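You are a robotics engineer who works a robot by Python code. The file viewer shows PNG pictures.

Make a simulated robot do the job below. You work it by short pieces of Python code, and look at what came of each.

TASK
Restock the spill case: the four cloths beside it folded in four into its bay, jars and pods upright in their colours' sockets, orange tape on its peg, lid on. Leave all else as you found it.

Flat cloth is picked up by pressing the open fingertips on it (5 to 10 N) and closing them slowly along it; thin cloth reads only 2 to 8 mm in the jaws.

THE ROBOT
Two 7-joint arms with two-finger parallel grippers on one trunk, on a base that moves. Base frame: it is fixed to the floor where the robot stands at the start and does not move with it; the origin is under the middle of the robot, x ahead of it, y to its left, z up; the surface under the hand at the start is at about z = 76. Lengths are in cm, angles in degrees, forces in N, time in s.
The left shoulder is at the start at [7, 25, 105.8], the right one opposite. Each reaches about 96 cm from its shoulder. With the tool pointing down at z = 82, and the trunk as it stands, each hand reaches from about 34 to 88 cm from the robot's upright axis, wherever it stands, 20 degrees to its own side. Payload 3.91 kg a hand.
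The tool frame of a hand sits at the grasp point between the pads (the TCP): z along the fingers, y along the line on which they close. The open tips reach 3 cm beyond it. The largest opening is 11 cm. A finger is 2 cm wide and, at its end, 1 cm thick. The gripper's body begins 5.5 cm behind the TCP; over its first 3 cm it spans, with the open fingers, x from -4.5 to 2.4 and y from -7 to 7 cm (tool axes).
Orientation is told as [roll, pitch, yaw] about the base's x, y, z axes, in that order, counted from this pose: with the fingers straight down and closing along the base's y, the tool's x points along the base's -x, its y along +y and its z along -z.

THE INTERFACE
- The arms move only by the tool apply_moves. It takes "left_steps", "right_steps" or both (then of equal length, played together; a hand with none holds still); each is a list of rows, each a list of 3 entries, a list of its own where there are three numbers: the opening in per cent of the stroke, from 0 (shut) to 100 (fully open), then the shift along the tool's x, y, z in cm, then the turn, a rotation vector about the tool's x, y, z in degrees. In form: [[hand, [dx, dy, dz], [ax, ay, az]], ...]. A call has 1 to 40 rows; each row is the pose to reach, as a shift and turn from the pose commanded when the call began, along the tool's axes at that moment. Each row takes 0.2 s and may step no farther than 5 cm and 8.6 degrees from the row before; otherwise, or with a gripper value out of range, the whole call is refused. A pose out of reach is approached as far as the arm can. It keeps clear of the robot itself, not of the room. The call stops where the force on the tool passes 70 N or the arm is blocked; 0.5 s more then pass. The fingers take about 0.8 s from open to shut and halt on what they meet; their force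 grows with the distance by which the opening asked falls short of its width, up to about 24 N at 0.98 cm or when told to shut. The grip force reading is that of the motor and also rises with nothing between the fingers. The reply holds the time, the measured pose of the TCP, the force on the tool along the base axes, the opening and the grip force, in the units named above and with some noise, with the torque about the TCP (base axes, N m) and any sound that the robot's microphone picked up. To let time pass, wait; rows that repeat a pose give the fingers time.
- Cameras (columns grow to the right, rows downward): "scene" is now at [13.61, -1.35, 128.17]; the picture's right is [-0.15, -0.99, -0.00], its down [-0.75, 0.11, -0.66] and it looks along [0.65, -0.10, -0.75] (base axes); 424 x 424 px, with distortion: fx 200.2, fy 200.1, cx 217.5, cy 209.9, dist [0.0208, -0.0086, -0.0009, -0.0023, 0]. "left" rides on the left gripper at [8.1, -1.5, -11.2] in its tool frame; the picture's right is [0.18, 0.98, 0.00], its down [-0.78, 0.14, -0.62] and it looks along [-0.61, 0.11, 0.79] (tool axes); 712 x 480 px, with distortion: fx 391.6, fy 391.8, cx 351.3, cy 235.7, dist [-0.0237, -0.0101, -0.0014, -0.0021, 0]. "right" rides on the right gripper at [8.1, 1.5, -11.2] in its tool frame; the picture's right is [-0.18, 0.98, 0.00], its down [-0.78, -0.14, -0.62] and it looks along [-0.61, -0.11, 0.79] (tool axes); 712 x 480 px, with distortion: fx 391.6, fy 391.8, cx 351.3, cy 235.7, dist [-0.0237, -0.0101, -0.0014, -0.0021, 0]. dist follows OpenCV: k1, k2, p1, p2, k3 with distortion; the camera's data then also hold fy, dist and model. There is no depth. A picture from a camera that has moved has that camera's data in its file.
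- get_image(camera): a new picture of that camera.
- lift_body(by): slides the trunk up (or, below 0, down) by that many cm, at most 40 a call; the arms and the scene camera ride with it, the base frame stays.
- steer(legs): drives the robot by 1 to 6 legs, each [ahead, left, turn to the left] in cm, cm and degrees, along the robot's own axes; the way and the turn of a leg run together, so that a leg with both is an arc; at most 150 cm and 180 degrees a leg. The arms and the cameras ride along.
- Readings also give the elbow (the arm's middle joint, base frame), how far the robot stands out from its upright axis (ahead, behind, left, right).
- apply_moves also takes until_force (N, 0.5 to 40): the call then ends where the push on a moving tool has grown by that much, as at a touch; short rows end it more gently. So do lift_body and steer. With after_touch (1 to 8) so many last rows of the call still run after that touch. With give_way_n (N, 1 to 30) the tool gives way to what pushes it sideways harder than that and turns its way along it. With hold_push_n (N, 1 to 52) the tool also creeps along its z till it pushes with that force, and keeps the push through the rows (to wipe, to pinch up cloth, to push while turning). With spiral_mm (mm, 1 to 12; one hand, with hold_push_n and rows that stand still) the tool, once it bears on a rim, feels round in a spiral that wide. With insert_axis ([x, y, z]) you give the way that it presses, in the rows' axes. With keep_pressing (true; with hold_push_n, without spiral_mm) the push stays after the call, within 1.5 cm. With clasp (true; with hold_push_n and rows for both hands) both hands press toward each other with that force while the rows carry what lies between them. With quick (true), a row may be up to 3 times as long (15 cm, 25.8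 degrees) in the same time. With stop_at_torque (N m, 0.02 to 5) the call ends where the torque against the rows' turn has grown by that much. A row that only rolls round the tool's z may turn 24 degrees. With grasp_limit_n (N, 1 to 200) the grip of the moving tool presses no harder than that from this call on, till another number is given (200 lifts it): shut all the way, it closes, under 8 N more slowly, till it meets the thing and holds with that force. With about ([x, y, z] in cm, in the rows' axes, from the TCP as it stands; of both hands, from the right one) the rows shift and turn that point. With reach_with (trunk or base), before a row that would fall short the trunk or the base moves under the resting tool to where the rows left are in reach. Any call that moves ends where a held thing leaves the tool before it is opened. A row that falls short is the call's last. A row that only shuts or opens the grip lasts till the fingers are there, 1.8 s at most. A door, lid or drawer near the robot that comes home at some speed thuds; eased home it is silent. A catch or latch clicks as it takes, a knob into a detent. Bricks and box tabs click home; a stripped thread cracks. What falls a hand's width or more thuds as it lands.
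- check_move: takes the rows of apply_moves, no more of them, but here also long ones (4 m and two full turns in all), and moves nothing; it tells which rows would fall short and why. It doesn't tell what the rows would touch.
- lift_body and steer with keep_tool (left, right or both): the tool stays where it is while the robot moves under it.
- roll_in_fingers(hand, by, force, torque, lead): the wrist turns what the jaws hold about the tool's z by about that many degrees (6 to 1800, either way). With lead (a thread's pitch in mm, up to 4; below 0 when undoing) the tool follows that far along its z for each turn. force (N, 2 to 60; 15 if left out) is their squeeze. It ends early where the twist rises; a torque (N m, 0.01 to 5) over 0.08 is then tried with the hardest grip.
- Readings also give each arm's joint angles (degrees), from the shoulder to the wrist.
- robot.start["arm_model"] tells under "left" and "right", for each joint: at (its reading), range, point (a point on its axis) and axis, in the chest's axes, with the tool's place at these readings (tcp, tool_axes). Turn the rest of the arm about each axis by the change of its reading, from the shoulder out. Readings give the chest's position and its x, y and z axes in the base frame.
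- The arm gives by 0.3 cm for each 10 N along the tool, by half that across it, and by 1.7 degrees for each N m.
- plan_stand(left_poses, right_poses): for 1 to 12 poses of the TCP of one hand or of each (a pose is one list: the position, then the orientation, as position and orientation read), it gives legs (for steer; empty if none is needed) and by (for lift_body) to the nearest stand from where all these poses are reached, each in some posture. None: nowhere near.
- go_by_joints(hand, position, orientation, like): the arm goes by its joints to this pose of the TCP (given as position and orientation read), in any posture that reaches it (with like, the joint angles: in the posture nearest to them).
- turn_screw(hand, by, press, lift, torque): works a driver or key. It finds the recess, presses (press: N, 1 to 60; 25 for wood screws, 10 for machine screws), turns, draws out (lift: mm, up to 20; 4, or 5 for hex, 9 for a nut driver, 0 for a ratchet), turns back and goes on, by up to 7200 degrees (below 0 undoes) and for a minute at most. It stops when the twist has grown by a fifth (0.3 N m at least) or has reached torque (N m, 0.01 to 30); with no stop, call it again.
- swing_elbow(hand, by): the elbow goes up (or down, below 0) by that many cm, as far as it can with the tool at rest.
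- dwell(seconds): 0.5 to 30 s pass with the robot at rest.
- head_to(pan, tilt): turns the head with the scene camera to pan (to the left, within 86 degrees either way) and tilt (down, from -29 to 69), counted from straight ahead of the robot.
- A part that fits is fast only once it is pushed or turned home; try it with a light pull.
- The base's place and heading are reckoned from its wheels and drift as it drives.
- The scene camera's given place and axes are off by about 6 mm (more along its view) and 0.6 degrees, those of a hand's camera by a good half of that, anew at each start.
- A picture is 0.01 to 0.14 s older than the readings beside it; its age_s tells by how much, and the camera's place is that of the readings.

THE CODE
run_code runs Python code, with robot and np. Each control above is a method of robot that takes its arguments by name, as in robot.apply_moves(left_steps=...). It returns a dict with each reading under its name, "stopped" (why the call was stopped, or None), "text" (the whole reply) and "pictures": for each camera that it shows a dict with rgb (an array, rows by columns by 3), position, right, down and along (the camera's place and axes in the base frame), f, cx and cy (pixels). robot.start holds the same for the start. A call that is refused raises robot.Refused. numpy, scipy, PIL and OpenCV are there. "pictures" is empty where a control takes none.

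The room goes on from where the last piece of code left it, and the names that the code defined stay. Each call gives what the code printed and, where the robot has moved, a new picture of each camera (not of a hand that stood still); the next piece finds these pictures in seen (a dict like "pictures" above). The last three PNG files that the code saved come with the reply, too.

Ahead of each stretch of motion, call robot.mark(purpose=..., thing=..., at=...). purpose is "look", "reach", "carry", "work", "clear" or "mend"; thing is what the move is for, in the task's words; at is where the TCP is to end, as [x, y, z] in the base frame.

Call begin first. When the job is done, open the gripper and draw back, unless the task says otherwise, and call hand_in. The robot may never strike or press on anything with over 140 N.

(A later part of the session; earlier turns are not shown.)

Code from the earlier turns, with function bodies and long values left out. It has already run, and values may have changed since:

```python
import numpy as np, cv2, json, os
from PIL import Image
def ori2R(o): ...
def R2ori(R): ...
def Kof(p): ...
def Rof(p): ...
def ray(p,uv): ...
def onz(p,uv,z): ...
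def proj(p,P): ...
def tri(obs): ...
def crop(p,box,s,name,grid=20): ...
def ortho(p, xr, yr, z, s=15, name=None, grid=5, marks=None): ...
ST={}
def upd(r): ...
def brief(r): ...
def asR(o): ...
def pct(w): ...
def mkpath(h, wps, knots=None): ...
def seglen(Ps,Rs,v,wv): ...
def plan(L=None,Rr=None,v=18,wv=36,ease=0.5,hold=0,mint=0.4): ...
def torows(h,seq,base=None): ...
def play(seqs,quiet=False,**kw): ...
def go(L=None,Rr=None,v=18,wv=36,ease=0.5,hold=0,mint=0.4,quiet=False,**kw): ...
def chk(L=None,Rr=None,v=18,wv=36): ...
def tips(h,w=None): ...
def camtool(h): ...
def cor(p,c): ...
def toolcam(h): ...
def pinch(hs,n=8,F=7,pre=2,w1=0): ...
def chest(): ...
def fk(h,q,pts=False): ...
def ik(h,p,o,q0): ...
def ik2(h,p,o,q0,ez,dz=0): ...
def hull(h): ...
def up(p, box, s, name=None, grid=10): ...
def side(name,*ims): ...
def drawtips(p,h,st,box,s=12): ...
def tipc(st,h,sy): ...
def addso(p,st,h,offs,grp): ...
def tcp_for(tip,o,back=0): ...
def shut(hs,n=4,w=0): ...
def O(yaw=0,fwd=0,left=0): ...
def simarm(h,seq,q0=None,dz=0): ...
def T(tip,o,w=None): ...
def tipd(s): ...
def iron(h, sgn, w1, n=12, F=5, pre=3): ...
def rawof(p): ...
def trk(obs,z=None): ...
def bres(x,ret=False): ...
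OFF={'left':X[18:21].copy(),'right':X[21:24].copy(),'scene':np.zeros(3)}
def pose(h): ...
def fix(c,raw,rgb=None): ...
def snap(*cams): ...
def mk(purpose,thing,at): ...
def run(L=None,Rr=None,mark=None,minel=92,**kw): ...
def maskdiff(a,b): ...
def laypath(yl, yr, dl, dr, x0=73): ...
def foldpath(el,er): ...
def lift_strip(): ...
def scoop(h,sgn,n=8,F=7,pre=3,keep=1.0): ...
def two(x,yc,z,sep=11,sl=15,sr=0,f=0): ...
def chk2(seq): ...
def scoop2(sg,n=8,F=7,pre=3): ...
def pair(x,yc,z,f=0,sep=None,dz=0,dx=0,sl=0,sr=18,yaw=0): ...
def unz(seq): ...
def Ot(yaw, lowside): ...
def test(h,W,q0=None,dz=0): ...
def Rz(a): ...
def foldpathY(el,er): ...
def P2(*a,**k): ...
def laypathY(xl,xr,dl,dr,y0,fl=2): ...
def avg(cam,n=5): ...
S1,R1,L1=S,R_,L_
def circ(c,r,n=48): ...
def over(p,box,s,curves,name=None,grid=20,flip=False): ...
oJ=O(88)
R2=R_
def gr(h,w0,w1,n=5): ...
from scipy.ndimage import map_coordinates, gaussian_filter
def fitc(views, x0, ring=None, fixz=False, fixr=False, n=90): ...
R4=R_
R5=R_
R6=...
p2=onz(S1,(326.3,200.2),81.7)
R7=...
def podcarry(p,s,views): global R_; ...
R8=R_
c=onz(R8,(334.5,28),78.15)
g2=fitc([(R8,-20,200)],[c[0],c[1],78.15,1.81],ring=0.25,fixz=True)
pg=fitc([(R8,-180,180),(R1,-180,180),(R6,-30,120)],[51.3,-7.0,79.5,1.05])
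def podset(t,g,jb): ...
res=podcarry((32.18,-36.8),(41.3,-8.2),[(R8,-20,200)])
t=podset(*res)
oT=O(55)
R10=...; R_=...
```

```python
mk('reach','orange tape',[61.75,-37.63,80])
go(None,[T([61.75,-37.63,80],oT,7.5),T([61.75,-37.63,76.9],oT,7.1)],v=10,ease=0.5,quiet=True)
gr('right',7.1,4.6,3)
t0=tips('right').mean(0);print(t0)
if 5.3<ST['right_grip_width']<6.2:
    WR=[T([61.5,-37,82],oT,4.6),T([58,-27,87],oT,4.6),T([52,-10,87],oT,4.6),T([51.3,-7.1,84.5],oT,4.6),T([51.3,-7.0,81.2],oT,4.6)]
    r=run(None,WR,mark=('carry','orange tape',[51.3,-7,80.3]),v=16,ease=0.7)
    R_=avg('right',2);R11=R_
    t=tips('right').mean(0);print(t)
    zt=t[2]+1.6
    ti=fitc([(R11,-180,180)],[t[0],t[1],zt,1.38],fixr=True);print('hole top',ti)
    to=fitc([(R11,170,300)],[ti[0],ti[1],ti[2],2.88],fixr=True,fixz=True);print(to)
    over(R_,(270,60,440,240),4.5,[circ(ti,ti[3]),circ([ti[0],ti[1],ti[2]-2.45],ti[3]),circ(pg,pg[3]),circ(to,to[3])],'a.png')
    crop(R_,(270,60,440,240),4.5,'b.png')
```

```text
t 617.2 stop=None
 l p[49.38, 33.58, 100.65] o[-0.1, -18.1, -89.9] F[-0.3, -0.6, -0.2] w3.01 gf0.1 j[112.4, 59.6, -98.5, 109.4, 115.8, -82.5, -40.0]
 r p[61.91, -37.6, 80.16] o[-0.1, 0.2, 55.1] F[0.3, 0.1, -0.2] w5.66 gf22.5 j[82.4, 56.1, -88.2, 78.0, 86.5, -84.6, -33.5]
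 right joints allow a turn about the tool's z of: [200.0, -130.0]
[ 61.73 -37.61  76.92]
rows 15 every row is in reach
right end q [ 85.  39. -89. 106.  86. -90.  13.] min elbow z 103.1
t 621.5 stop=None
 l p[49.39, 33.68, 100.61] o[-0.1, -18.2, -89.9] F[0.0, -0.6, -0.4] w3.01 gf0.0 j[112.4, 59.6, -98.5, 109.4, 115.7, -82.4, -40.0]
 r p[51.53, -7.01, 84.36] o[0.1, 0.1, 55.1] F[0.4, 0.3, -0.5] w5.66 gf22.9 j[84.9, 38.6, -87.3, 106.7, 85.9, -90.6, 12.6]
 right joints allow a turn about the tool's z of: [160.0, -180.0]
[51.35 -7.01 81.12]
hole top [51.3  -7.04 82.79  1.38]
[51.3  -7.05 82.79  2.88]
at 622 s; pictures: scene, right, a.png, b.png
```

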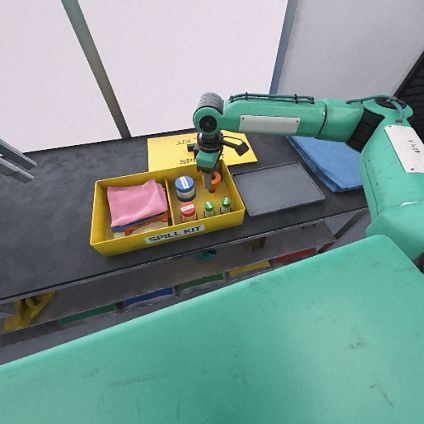

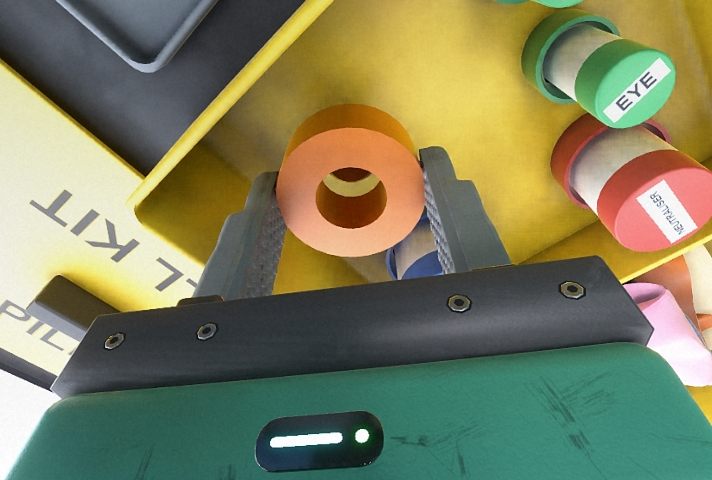

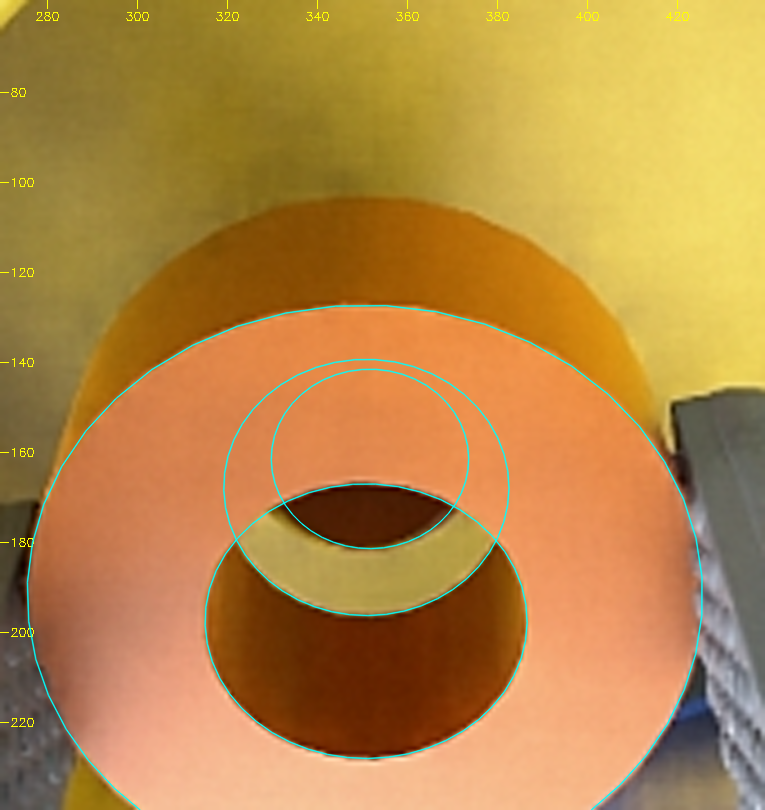

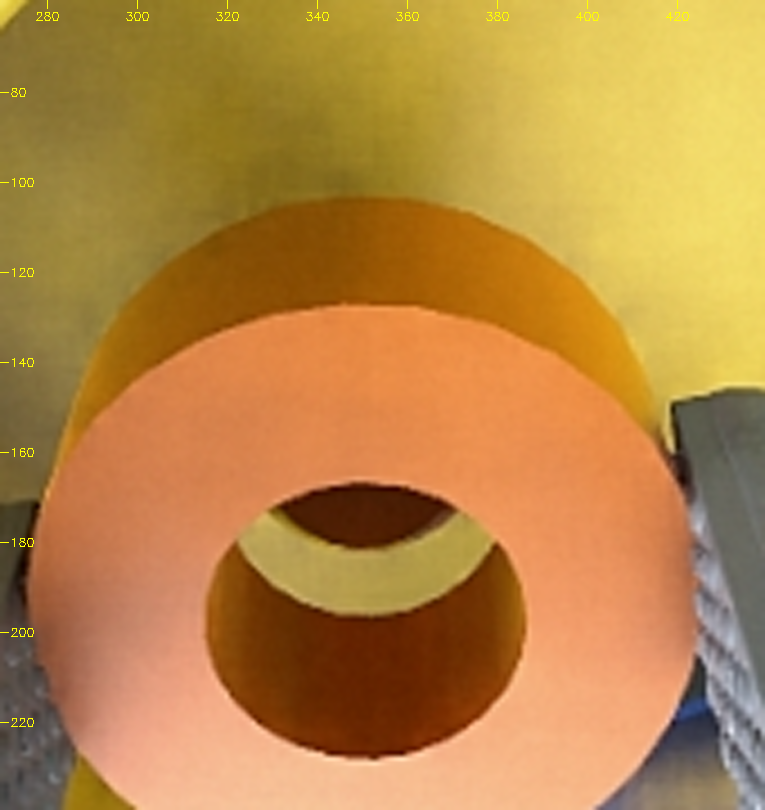

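```python
mk('carry','orange tape',[51.33,-6.98,80.3])
r=go(None,[T([51.33,-6.98,80.5],oT,4.6),T([51.33,-6.98,76.95],oT,4.6)],v=3,ease=0.3,until_force=4)
t=tips('right').mean(0);print(t)
if t[2]<77.7:
    mk('clear','orange tape',[t[0],t[1],93])
    gr('right',5.7,6.5,2)
    WR=[T([t[0],t[1],84],oT,6.5),T([54,-8,90],O(62),5.8),T([63,-9,91],O(80),5)]
    r=run(None,WR,mark=('reach','lid',[72,-9,82]),v=16,ease=0.6)
    R_=avg('right',3);S=avg('scene',6);L_=avg('left',3);R12,S2,L2=R_,S,L_
    crop(S,(80,115,270,265),7,'a.png',10)
```

```text
t 624.1 stop=stopped in row 9 (right hand): the force on the tool changed by as much as was asked; the commanded pose now lies on the row's line, as far along as the tool got
 l p[49.39, 33.68, 100.6] o[-0.1, -18.2, -89.9] F[0.1, -0.3, -0.2] w3.01 gf0.0 j[112.1, 59.7, -98.7, 109.6, 115.5, -82.1, -40.0]
 r p[51.5, -7.04, 80.42] o[0.1, 0.1, 55.1] F[0.0, 0.0, -0.1] w5.66 gf22.7 j[81.5, 38.4, -89.5, 106.0, 82.2, -87.2, 12.3]
 right joints allow a turn about the tool's z of: [160.0, -180.0] | stopped in row 9 (right hand): the force on the tool changed by as much as was asked; the commanded pose now lies on the row's line, as far along as the tool got
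[51.32 -7.04 77.18]
t 625.1 stop=None
 l p[49.39, 33.68, 100.61] o[-0.1, -18.2, -89.9] F[-0.1, -0.6, -0.2] w3.01 gf0.0 j[112.1, 59.7, -98.7, 109.6, 115.5, -82.1, -40.0]
 r p[51.53, -7.01, 80.45] o[-0.4, 0.1, 55.1] F[0.0, -0.2, 0.0] w6.56 gf0.0 j[81.6, 38.4, -89.6, 106.1, 81.8, -87.3, 12.5]
 right joints allow a turn about the tool's z of: [160.0, -180.0]
rows 9 every row is in reach
right end q [ 92.  31. -84.  82.  91. -97. -30.] min elbow z 101.9
t 627.8 stop=None
 l p[49.38, 33.67, 100.62] o[-0.1, -18.2, -89.9] F[0.0, -0.6, -0.2] w3.01 gf0.1 j[112.3, 59.7, -98.8, 109.6, 115.6, -82.1, -40.0]
 r p[63.14, -9.13, 94.22] o[0.4, -0.5, 79.8] F[-0.4, -0.4, -0.1] w5.06 gf0.0 j[92.2, 31.5, -82.8, 82.3, 91.1, -98.1, -29.2]
 right joints allow a turn about the tool's z of: [200.0, -140.0]
at 628 s; pictures: scene, right, a.png
```

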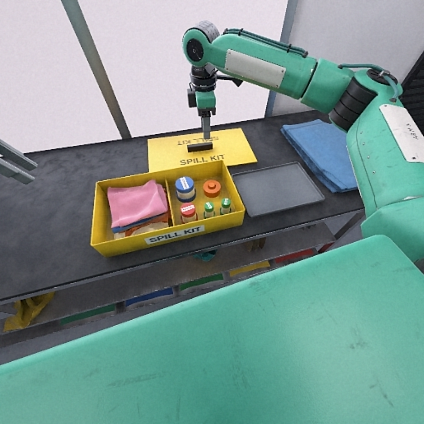

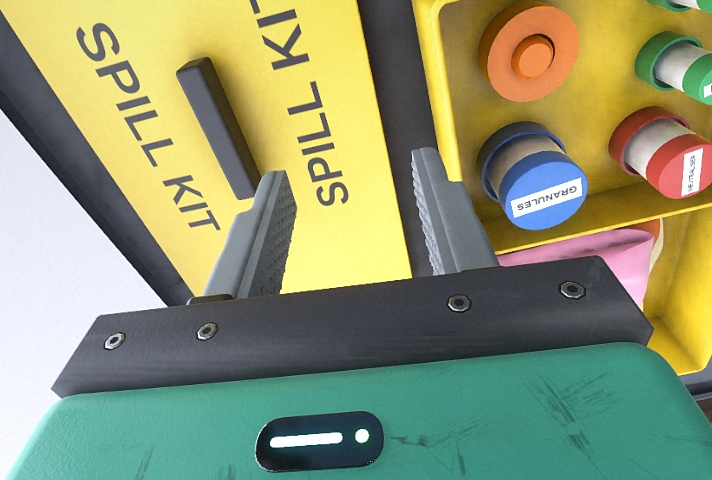

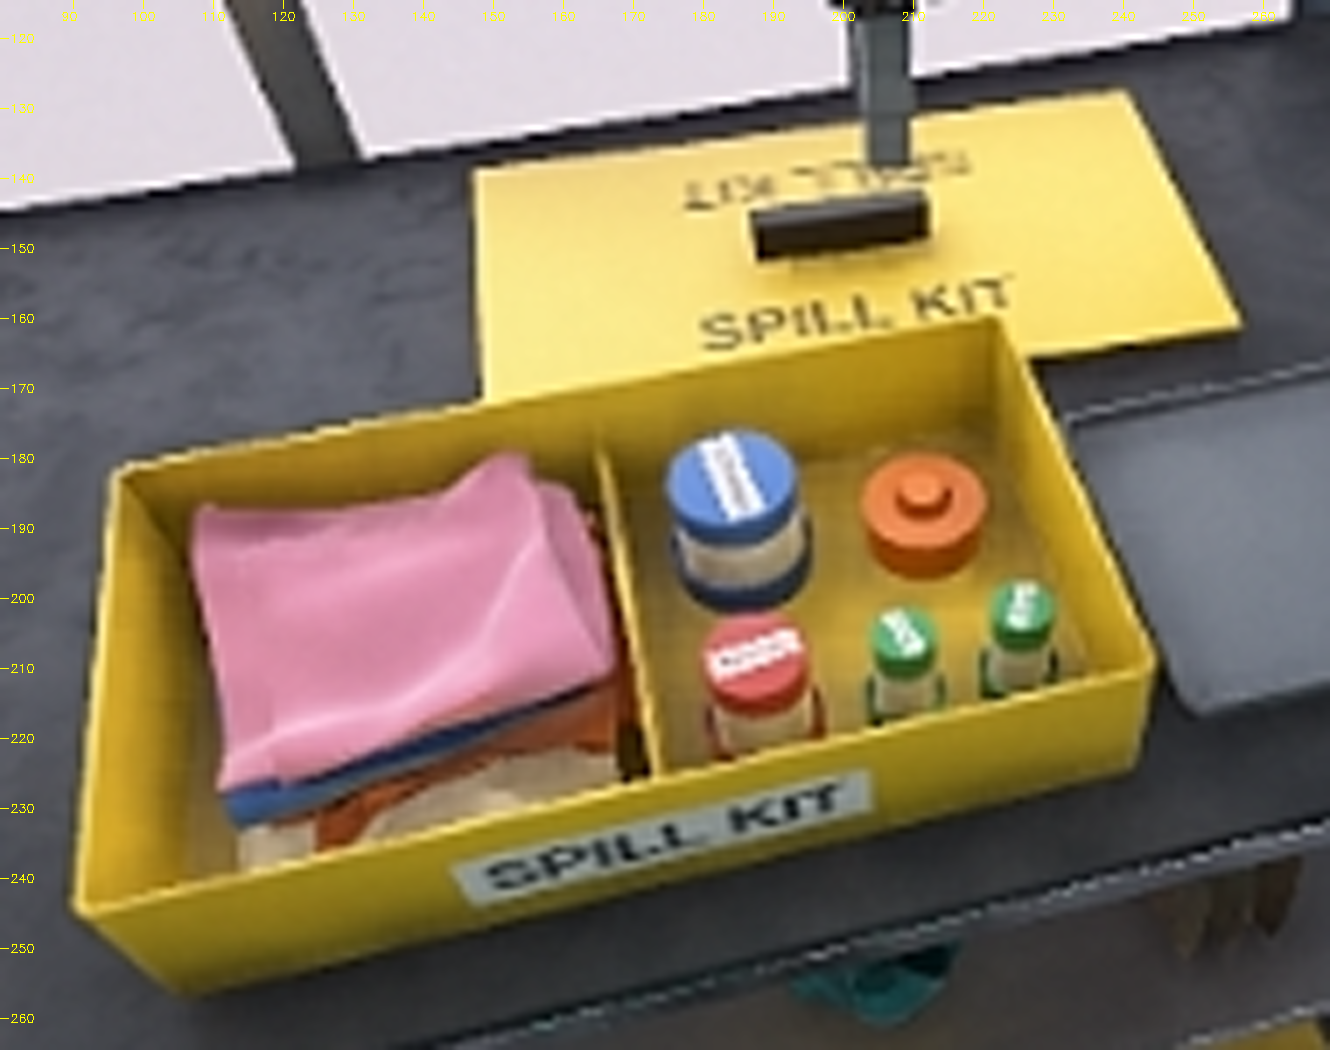

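```python
def orth(p,xr,yr,z,s,g=2):
    ortho(p,xr,yr,z,s,'tmp.png',g);return np.array(Image.open('tmp.png'))
side('a.png',orth(L2,(33,63),(5,31),83.8,28),orth(R1,(33,63),(-16,12),83.8,28))
side('b.png',orth(R11,(33,63),(-16,12),83.8,28),orth(R12,(33,63),(-16,12),83.8,28))
side('c.png',orth(R1,(55,88),(-33,0),77.3,24),orth(L2,(55,88),(-15,18),77.3,24))
```

```text
at 628 s; pictures: b.png, tmp.png, c.png
```

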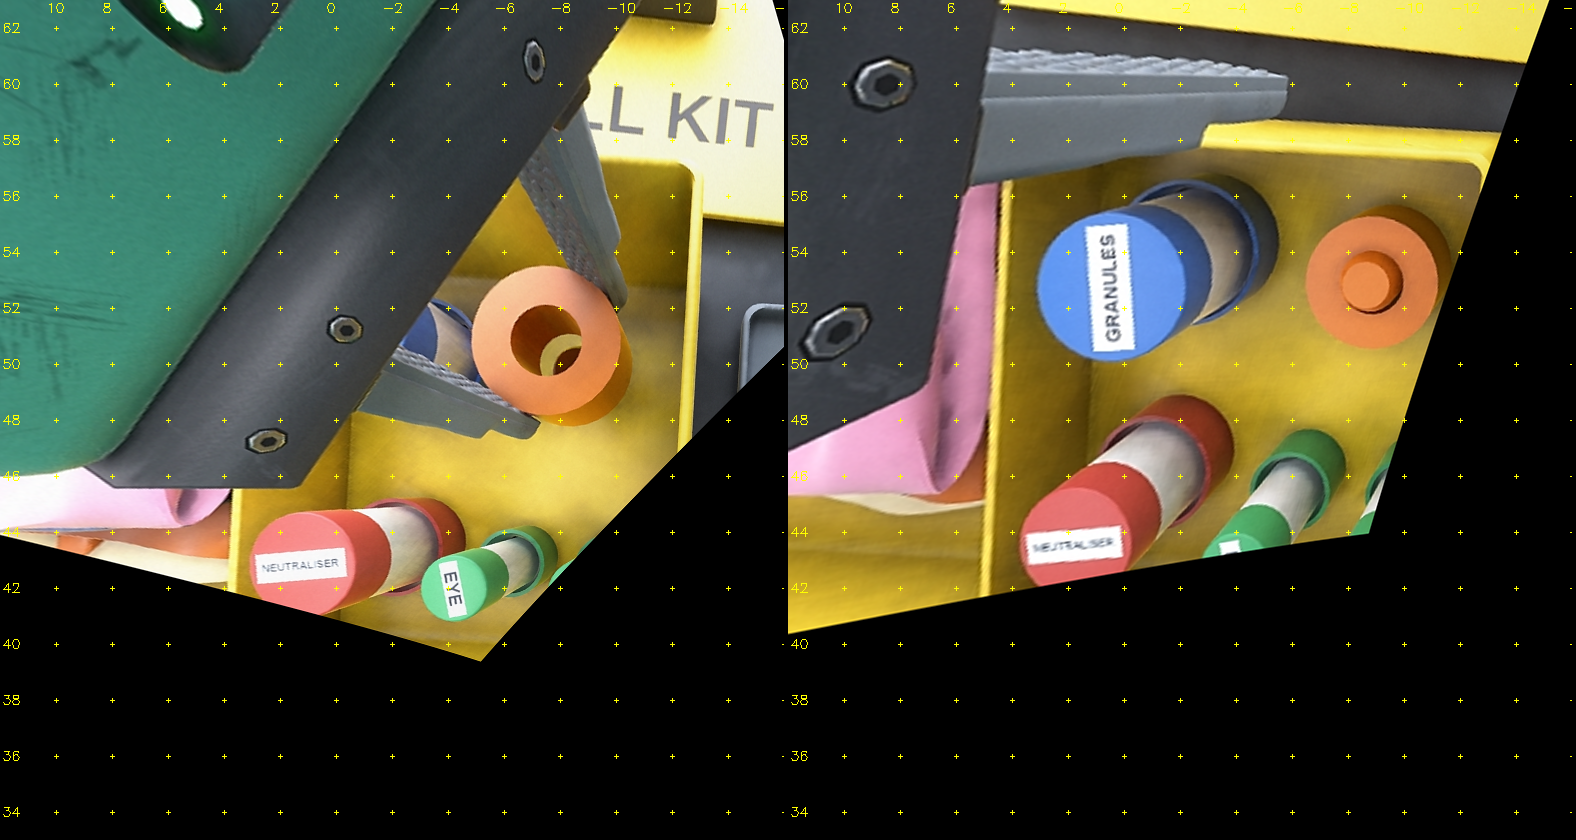

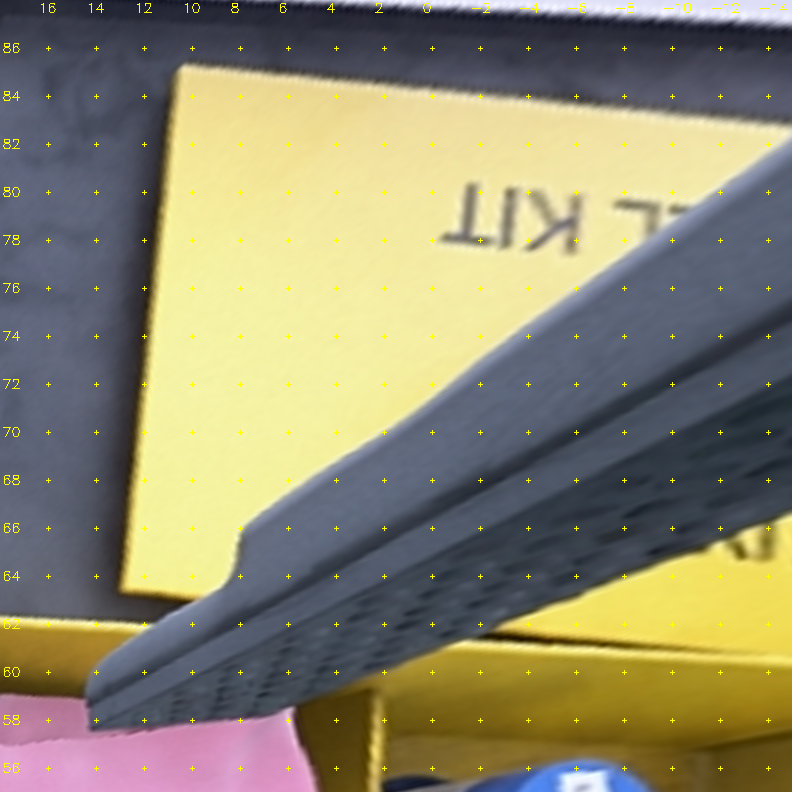

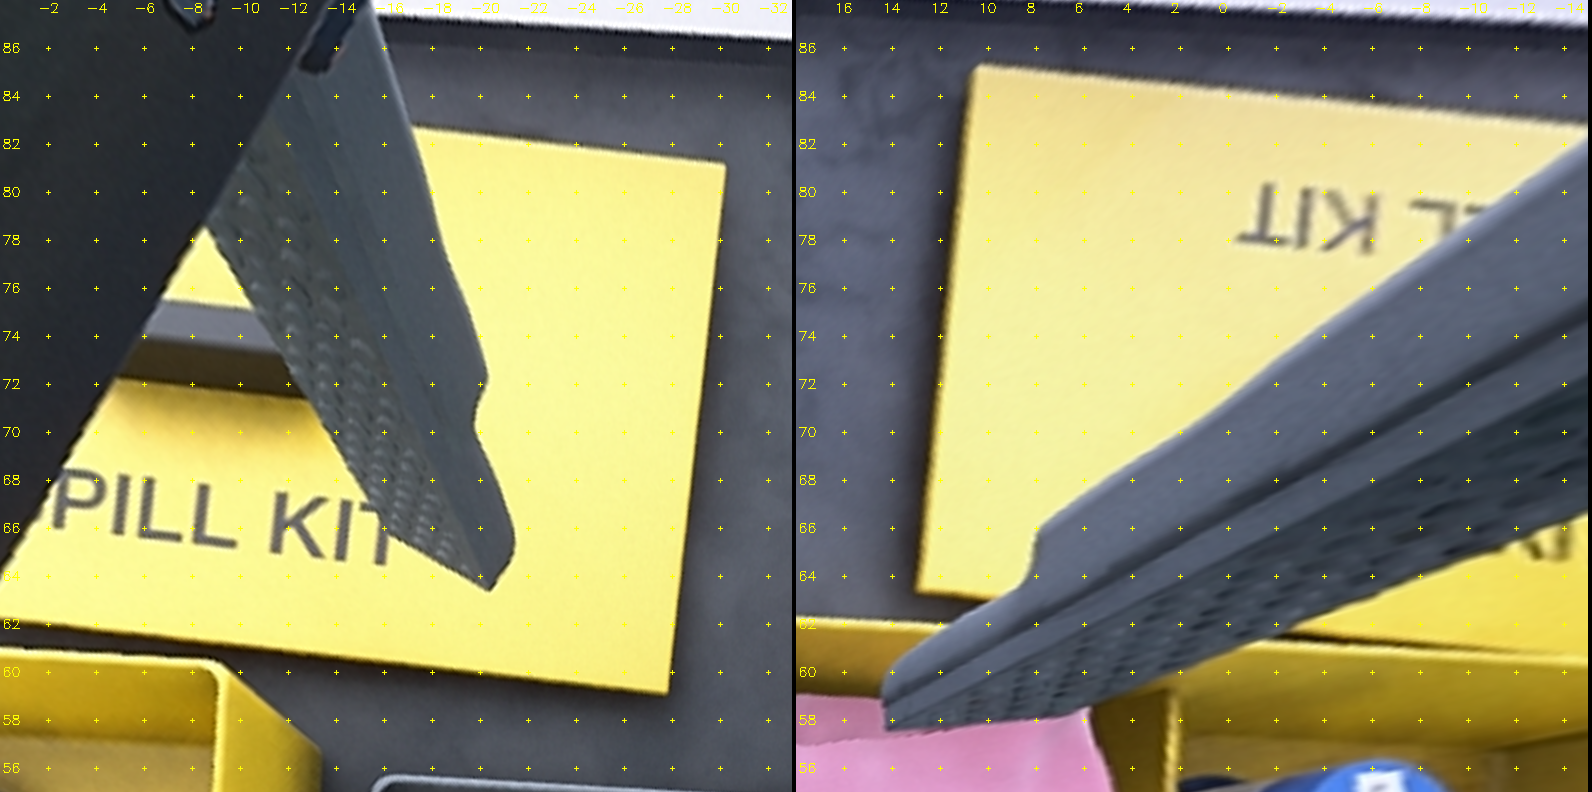

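```python
def rect(x,inset=0,n=60,m=0.0):
    cx,cy,z,yaw,a,b=x;a=a/2-inset;b=b/2-inset;E=[];N=[]
    t=np.linspace(-1,1,n)
    for k in range(4):
        if k==0:q=np.c_[np.full(n,-a),t*(b-m)];nn=(-1,0)
        if k==1:q=np.c_[t*(a-m),np.full(n,b)];nn=(0,1)
        if k==2:q=np.c_[np.full(n,a),t*(b-m)];nn=(1,0)
        if k==3:q=np.c_[t*(a-m),np.full(n,-b)];nn=(0,-1)
        Rm=Rz(yaw)
        E.append(np.c_[q,np.zeros(n)]@Rm.T+[cx,cy,z]);N.append(Rm@[nn[0],nn[1],0])
    return E,N
def edgepts(p,x,k,inset=0,rng=0.45,n=50,m=1.2,tr=(-1,1)):
    # strongest colour step along the normal, near the model edge
    E,N=rect(x,inset,n,m);im=[gaussian_filter(p['rgb'][...,c].astype(float),0.7) for c in range(3)];H,W=im[0].shape;out=[]
    for P,t in zip(E[k],np.linspace(-1,1,n)):
        if not tr[0]<=t<=tr[1]: continue
        if (P-p['position'])@Rof(p)[:,2]<3: continue
        u=proj(p,P);d=proj(p,P+N[k]*.1)-u;sc=np.linalg.norm(d)/.1;d/=np.linalg.norm(d)
        if not(4<u[0]<W-4 and 4<u[1]<H-4):continue
        s=np.arange(-max(rng*sc,2),max(rng*sc,2),.1);U=u+s[:,None]*d
        g=sum((map_coordinates(c,(U+.7*d)[:,::-1].T,order=1,mode='nearest')-map_coordinates(c,(U-.7*d)[:,::-1].T,order=1,mode='nearest'))**2 for c in im)
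        i=g.argmax()
        if 0<i<len(s)-1 and g[i]>20**2: out.append(U[i])
    return np.array(out)
from scipy.optimize import least_squares
def fitr(obs,x0,free=range(6)):
    x0=np.array(x0,float);free=list(free)
    def res(v,split=False):
        x=x0.copy();x[free]=v;r=[]
        for p,k,uv,ins in obs:
            q=(np.atleast_2d(onz(p,uv,x[2]))-x[:3])@Rz(x[3])
            r.append([-q[:,0]-x[4]/2,q[:,1]-x[5]/2,q[:,0]-x[4]/2,-q[:,1]-x[5]/2][k]+ins)
        return r if split else np.concatenate(r)
    o=least_squares(res,x0[free],loss='cauchy',f_scale=.05);x=x0.copy();x[free]=o.x
    return x,res(o.x,True)
lid0=[72.25,-8.7,77.3,-6.0,22.2,40.9]
names=dict(S2=S2,L2=L2,R1=R1,R2=R2,R12=R12,R10=R10,R5=R5,S1=S1)
obs=[];lab=[]
for nme,k,tr in [('S2',0,(-1,-.35)),('S2',1,(-.7,1)),('S2',2,(-1,1)),('S2',3,(-1,1)),('L2',1,(-1,1)),('L2',2,(-.1,1)),('R1',0,(-1,.3)),('R1',3,(-1,1)),('R1',2,(-1,-.4)),('R2',0,(-1,0)),('R2',3,(-1,1)),('R12',0,(-1,.8)),('R12',2,(-1,1))]:
    uv=edgepts(names[nme],lid0,k,tr=tr)
    if len(uv)>3: obs.append((names[nme],k,uv,0));lab.append((nme,k))
lid,r=fitr(obs,lid0);print(lid)
for l,x in zip(lab,r): print(l,len(x),np.median(x).round(2),np.round(np.percentile(x,[15,85]),2))
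```

```text
[72.78 -8.9  76.81 -6.28 22.49 40.47]
('S2', 0) 16 -0.0 [-0.09  0.06]
('S2', 1) 42 -0.0 [-0.05  0.07]
('S2', 2) 47 0.05 [-0.09  0.18]
('S2', 3) 50 0.01 [-0.05  0.09]
('L2', 1) 50 0.0 [-0.05  0.06]
('L2', 2) 27 -0.13 [-0.19 -0.08]
('R1', 0) 32 0.01 [-0.03  0.04]
('R1', 3) 50 -0.0 [-0.02  0.01]
('R1', 2) 15 -0.01 [-0.05  0.01]
('R2', 0) 24 -0.11 [-0.16  0.02]
('R2', 3) 5 0.06 [0.05 0.06]
('R12', 0) 16 0.0 [-0.01  0.02]
('R12', 2) 16 0.12 [0.1  0.14]
at 628 s; pictures: none, as the robot has not moved
```

```python
names.update(R4=R4,R6=R6,R8=R8,R11=R11,R7=R7)
case0=[47.95,7.1,83.7,-3.3,21.9,39.7]
for it in range(2):
    obs=[];lab=[]
    for nme,k,tr in [('S2',1,(-1,1)),('S2',2,(.35,1)),('S2',3,(-1,.5)),('L2',0,(-1,1)),('L2',2,(.4,1)),('R1',0,(-1,1)),('R1',2,(-1,-.6)),('R4',0,(-1,1)),('R8',0,(-1,1)),('R11',3,(-1,1)),('R12',0,(-1,1))]:
        uv=edgepts(names[nme],case0,k,tr=tr,rng=.5 if it==0 else .3)
        if len(uv)>3: obs.append((names[nme],k,uv,0));lab.append((nme,k))
    case,r=fitr(obs,case0);print(case);case0=case
for l,x in zip(lab,r): print(l,len(x),np.median(x).round(2),np.round(np.percentile(x,[15,85]),2))
E=rect(case)[0]
side('a.png',over(L2,(170,0,520,290),2.4,E),over(R1,(330,50,690,370),2.2,E))
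side('b.png',over(S2,(80,115,270,265),5,E+rect(lid)[0]),crop(R12,(160,40,290,210),4.4,None,20))
```

```text
[47.58  7.3  83.67 -3.16 22.05 39.52]
[47.55  7.52 83.88 -3.1  21.83 39.72]
('S2', 1) 19 -0.0 [-0.04  0.03]
('S2', 2) 16 -0.01 [-0.07  0.09]
('S2', 3) 37 0.01 [-0.06  0.07]
('L2', 0) 42 0.01 [-0.03  0.04]
('L2', 2) 12 -0.05 [-0.06  0.  ]
('R1', 0) 50 0.01 [-0.01  0.02]
('R1', 2) 10 0.02 [0.01 0.06]
('R4', 0) 14 -0.16 [-0.18 -0.16]
('R8', 0) 14 -0.15 [-0.16 -0.14]
('R11', 3) 23 0.33 [-0.13  0.34]
at 628 s; pictures: a.png, b.png
```

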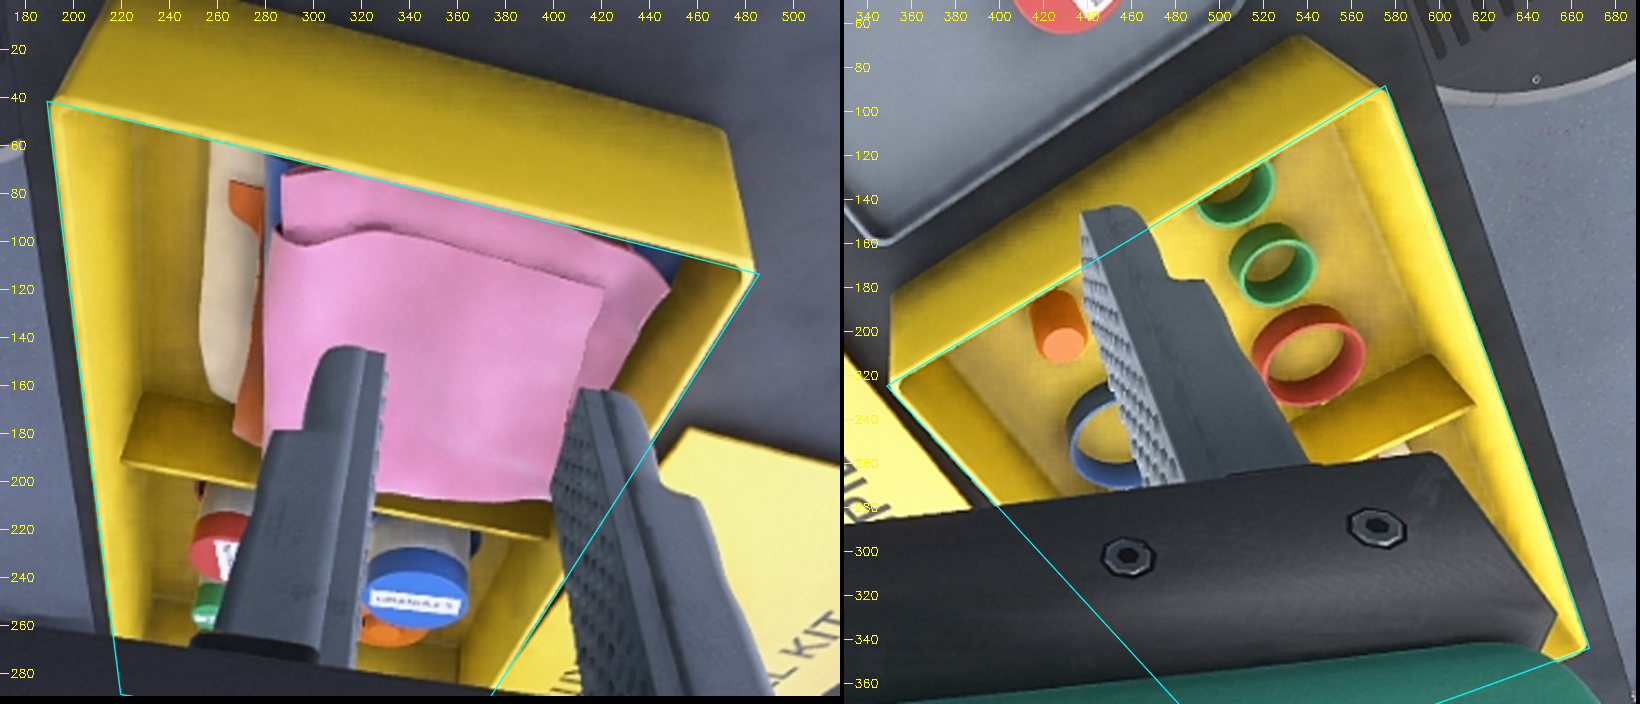

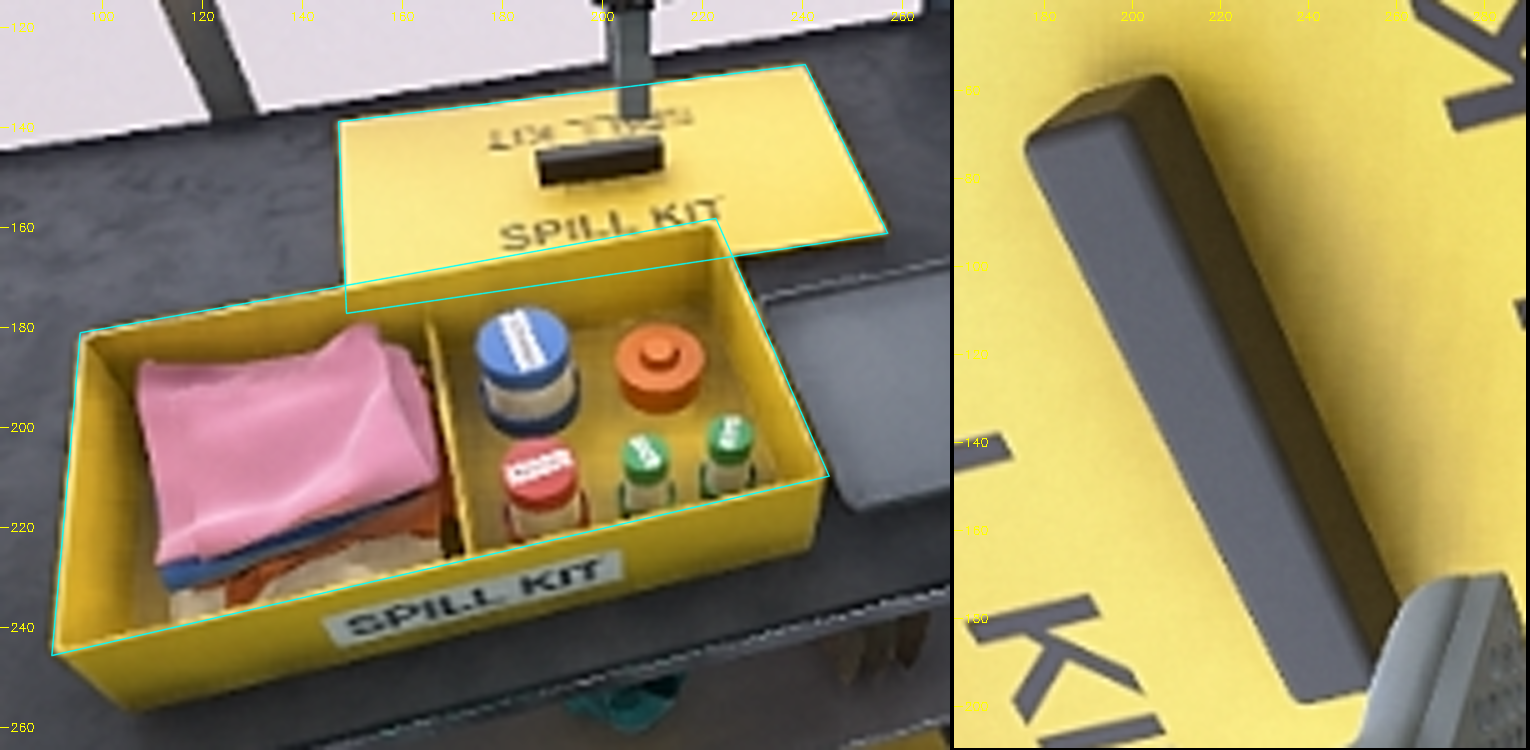

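```python
b0=[47.55,7.4,76.05,-3.1,22.0,40.2]
ob=[];lab=[]
for nme,k,tr in [('L2',1,(-1,1)),('R1',3,(-1,1)),('S2',0,(-1,1)),('R12',2,(-1,-.55)),('R2',3,(-1,.6)),('R7',3,(-1,0)),('R5',3,(-1,1))]:
    uv=edgepts(names[nme],b0,k,tr=tr,rng=.7)
    if len(uv)>3: ob.append((names[nme],k,uv,0));lab.append((nme,k))
bot,r=fitr(ob,b0,free=[0,1,3,4,5]);print(bot)
for l,x in zip(lab,r): print(l,len(x),np.median(x).round(2),np.round(np.percentile(x,[15,85]),2))
# silhouettes of the rim, with the outline fixed by the bottom fit: which height fits?
for z in (83.2,83.5,83.8,84.1):
    x=bot.copy();x[2]=z;o2=[];l2=[]
    for nme,k,tr in [('S2',1,(-1,1)),('S2',2,(.35,1)),('S2',3,(-1,.5)),('L2',0,(-1,1)),('L2',2,(.4,1)),('R1',0,(-1,1)),('R1',2,(-1,-.6)),('R4',0,(-1,1)),('R8',0,(-1,1)),('R11',3,(.2,1))]:
        uv=edgepts(names[nme],x,k,tr=tr,rng=.6)
        if len(uv)>3:
            q=(np.atleast_2d(onz(names[nme],uv,z))-x[:3])@Rz(x[3])
            l2.append((nme,k,round(float(np.median([-q[:,0]-x[4]/2,q[:,1]-x[5]/2,q[:,0]-x[4]/2,-q[:,1]-x[5]/2][k])),2)))
    print(z,l2)
E=rect(bot)[0]
side('a.png',over(L2,(170,0,520,290),2.4,E),over(R1,(330,50,690,370),2.2,E))
```

```text
[47.69  7.58 76.05 -3.12 21.91 39.78]
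('L2', 1) 39 0.0 [-0.03  0.02]
('R1', 3) 38 -0.01 [-0.03  0.01]
('S2', 0) 44 0.0 [-0.05  0.06]
('R12', 2) 11 0.0 [-0.01  0.01]
('R2', 3) 20 0.11 [0.08 0.26]
('R5', 3) 6 -0.05 [-0.07 -0.02]
83.2 [('S2', 1, 0.31), ('S2', 2, 0.57), ('S2', 3, 0.29), ('L2', 0, 0.35), ('L2', 2, 0.11), ('R1', 0, 0.29), ('R1', 2, 0.16), ('R4', 0, 0.17), ('R8', 0, 0.15), ('R11', 3, 0.09)]
83.5 [('S2', 1, 0.15), ('S2', 2, 0.23), ('S2', 3, 0.18), ('L2', 0, 0.24), ('L2', 2, -0.03), ('R1', 0, 0.21), ('R1', 2, 0.04), ('R4', 0, 0.06), ('R8', 0, 0.07), ('R11', 3, 0.34)]
83.8 [('S2', 1, -0.01), ('S2', 2, -0.09), ('S2', 3, 0.06), ('L2', 0, 0.13), ('L2', 2, -0.18), ('R1', 0, 0.13), ('R1', 2, -0.09), ('R4', 0, -0.04), ('R8', 0, -0.03), ('R11', 3, -0.1)]
84.1 [('S2', 1, -0.16), ('S2', 2, -0.4), ('S2', 3, -0.04), ('L2', 0, 0.02), ('L2', 2, -0.34), ('R1', 0, 0.05), ('R1', 2, -0.23), ('R4', 0, -0.15), ('R8', 0, -0.13), ('R11', 3, 0.15)]
at 628 s; pictures: a.png
```

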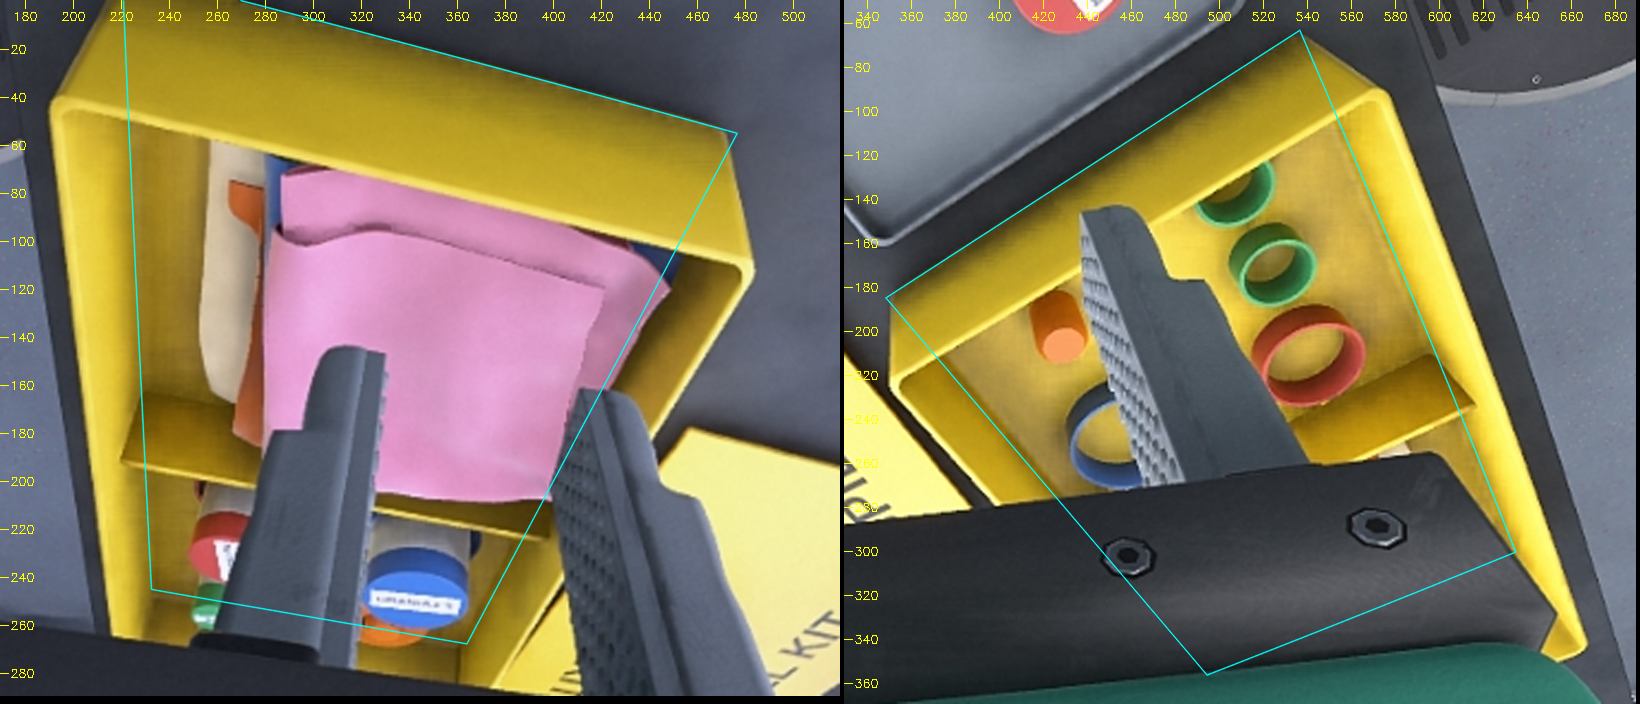

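```python
S3=avg('scene',6);R3=avg('right',3);L3=avg('left',3)
crop(S3,(0,0,424,424),2.4,'a.png',40);crop(R3,(0,0,712,480),1.5,'b.png',50);crop(L3,(0,0,712,480),1.5,'c.png',50)
print(pose('right'),OFF, R3['position'],S3['position'])
```

```text
(array([62.97, -9.13, 93.98]), array([[-0.18, -0.98, -0.01],
       [-0.98,  0.18,  0.01],
       [-0.01,  0.01, -1.  ]])) {'left': array([ 0.29, -0.03,  0.18]), 'right': array([-0.17,  0.  , -0.24]), 'scene': array([0., 0., 0.])} [ 60.24 -16.86 105.42] [  8.21   5.94 128.77]
at 628 s; pictures: a.png, b.png, c.png
```

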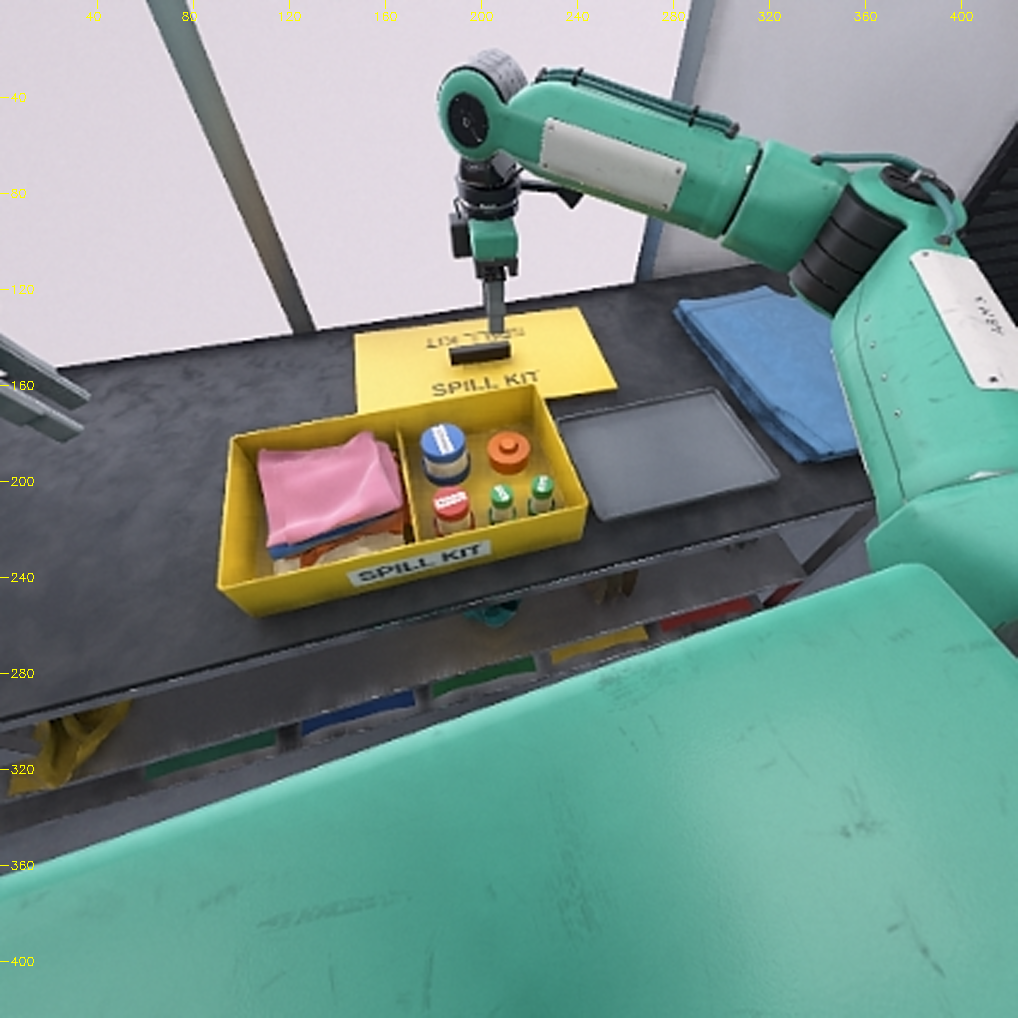

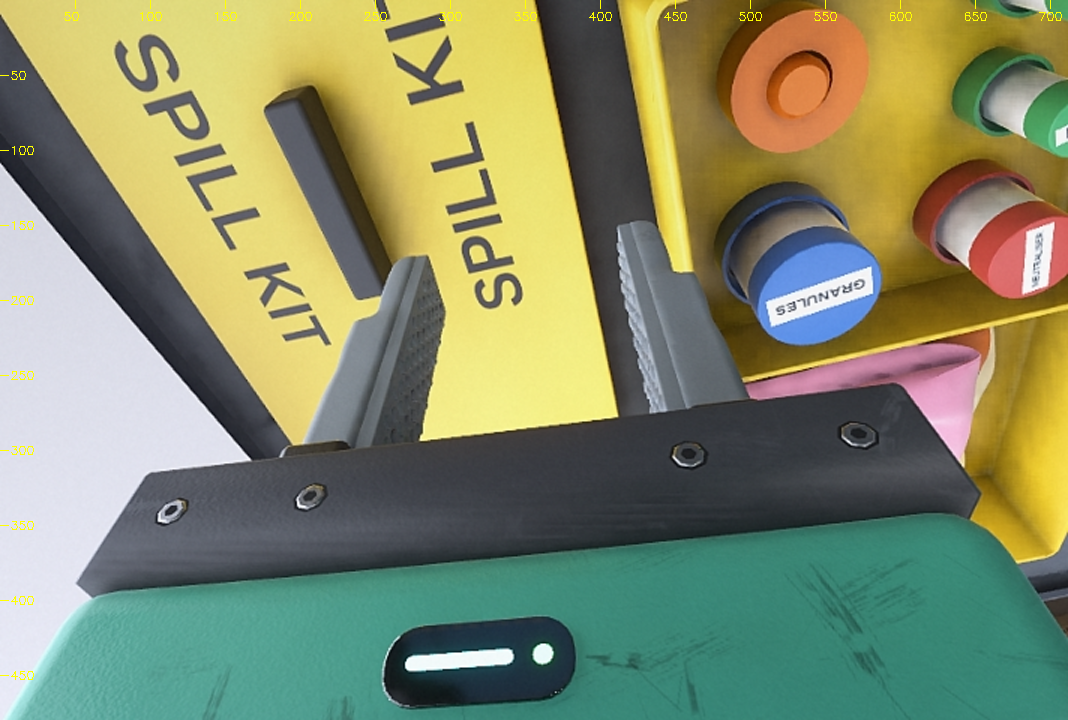

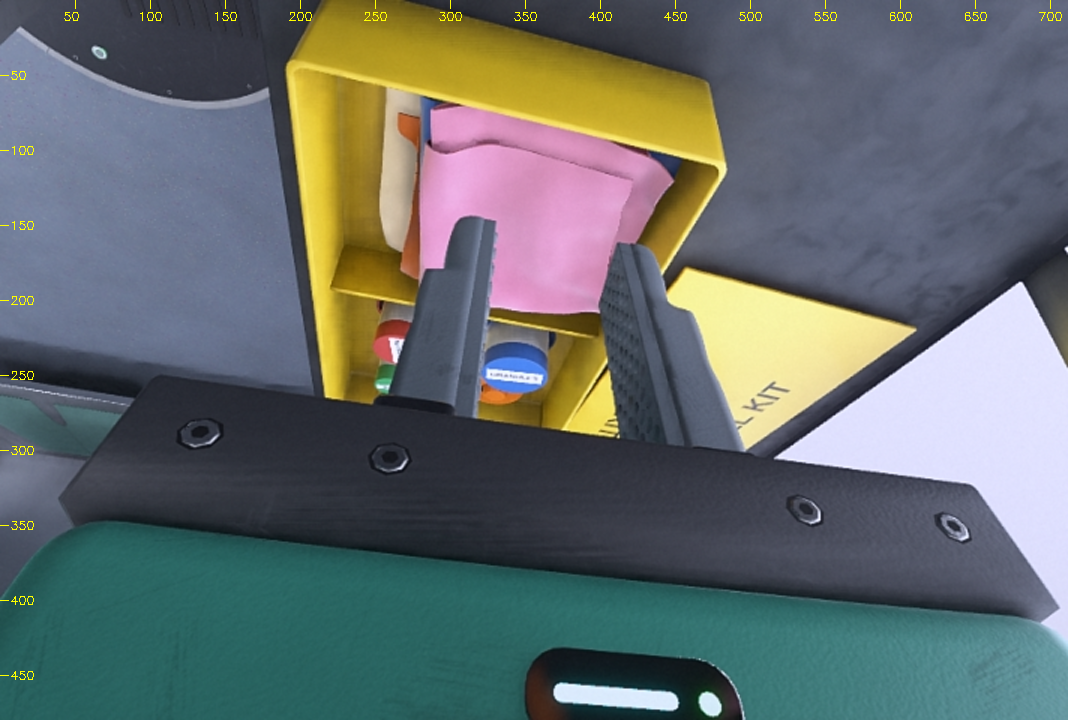

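```python
def boxc(c,yaw,a,b,z0,z1):
    E0,_=rect([c[0],c[1],z0,yaw,a,b],n=5);E1,_=rect([c[0],c[1],z1,yaw,a,b],n=5)
    V=[np.array([E0[k][i],E1[k][i]]) for k in(0,2) for i in(0,-1)]
    return E0+E1+V
hb=boxc(lid[:2],lid[3],1.6,9,76.8,79.0)
a=over(R3,(160,40,290,215),5,hb);b=crop(R3,(160,40,290,215),5,None)
Image.fromarray(np.hstack([a,b])).save('a.png')
a=over(S3,(175,130,225,160),14,hb,grid=10);b=crop(S3,(175,130,225,160),14,None,10)
Image.fromarray(np.vstack([a,b])).save('b.png')
```

```text
at 628 s; pictures: a.png, b.png
```

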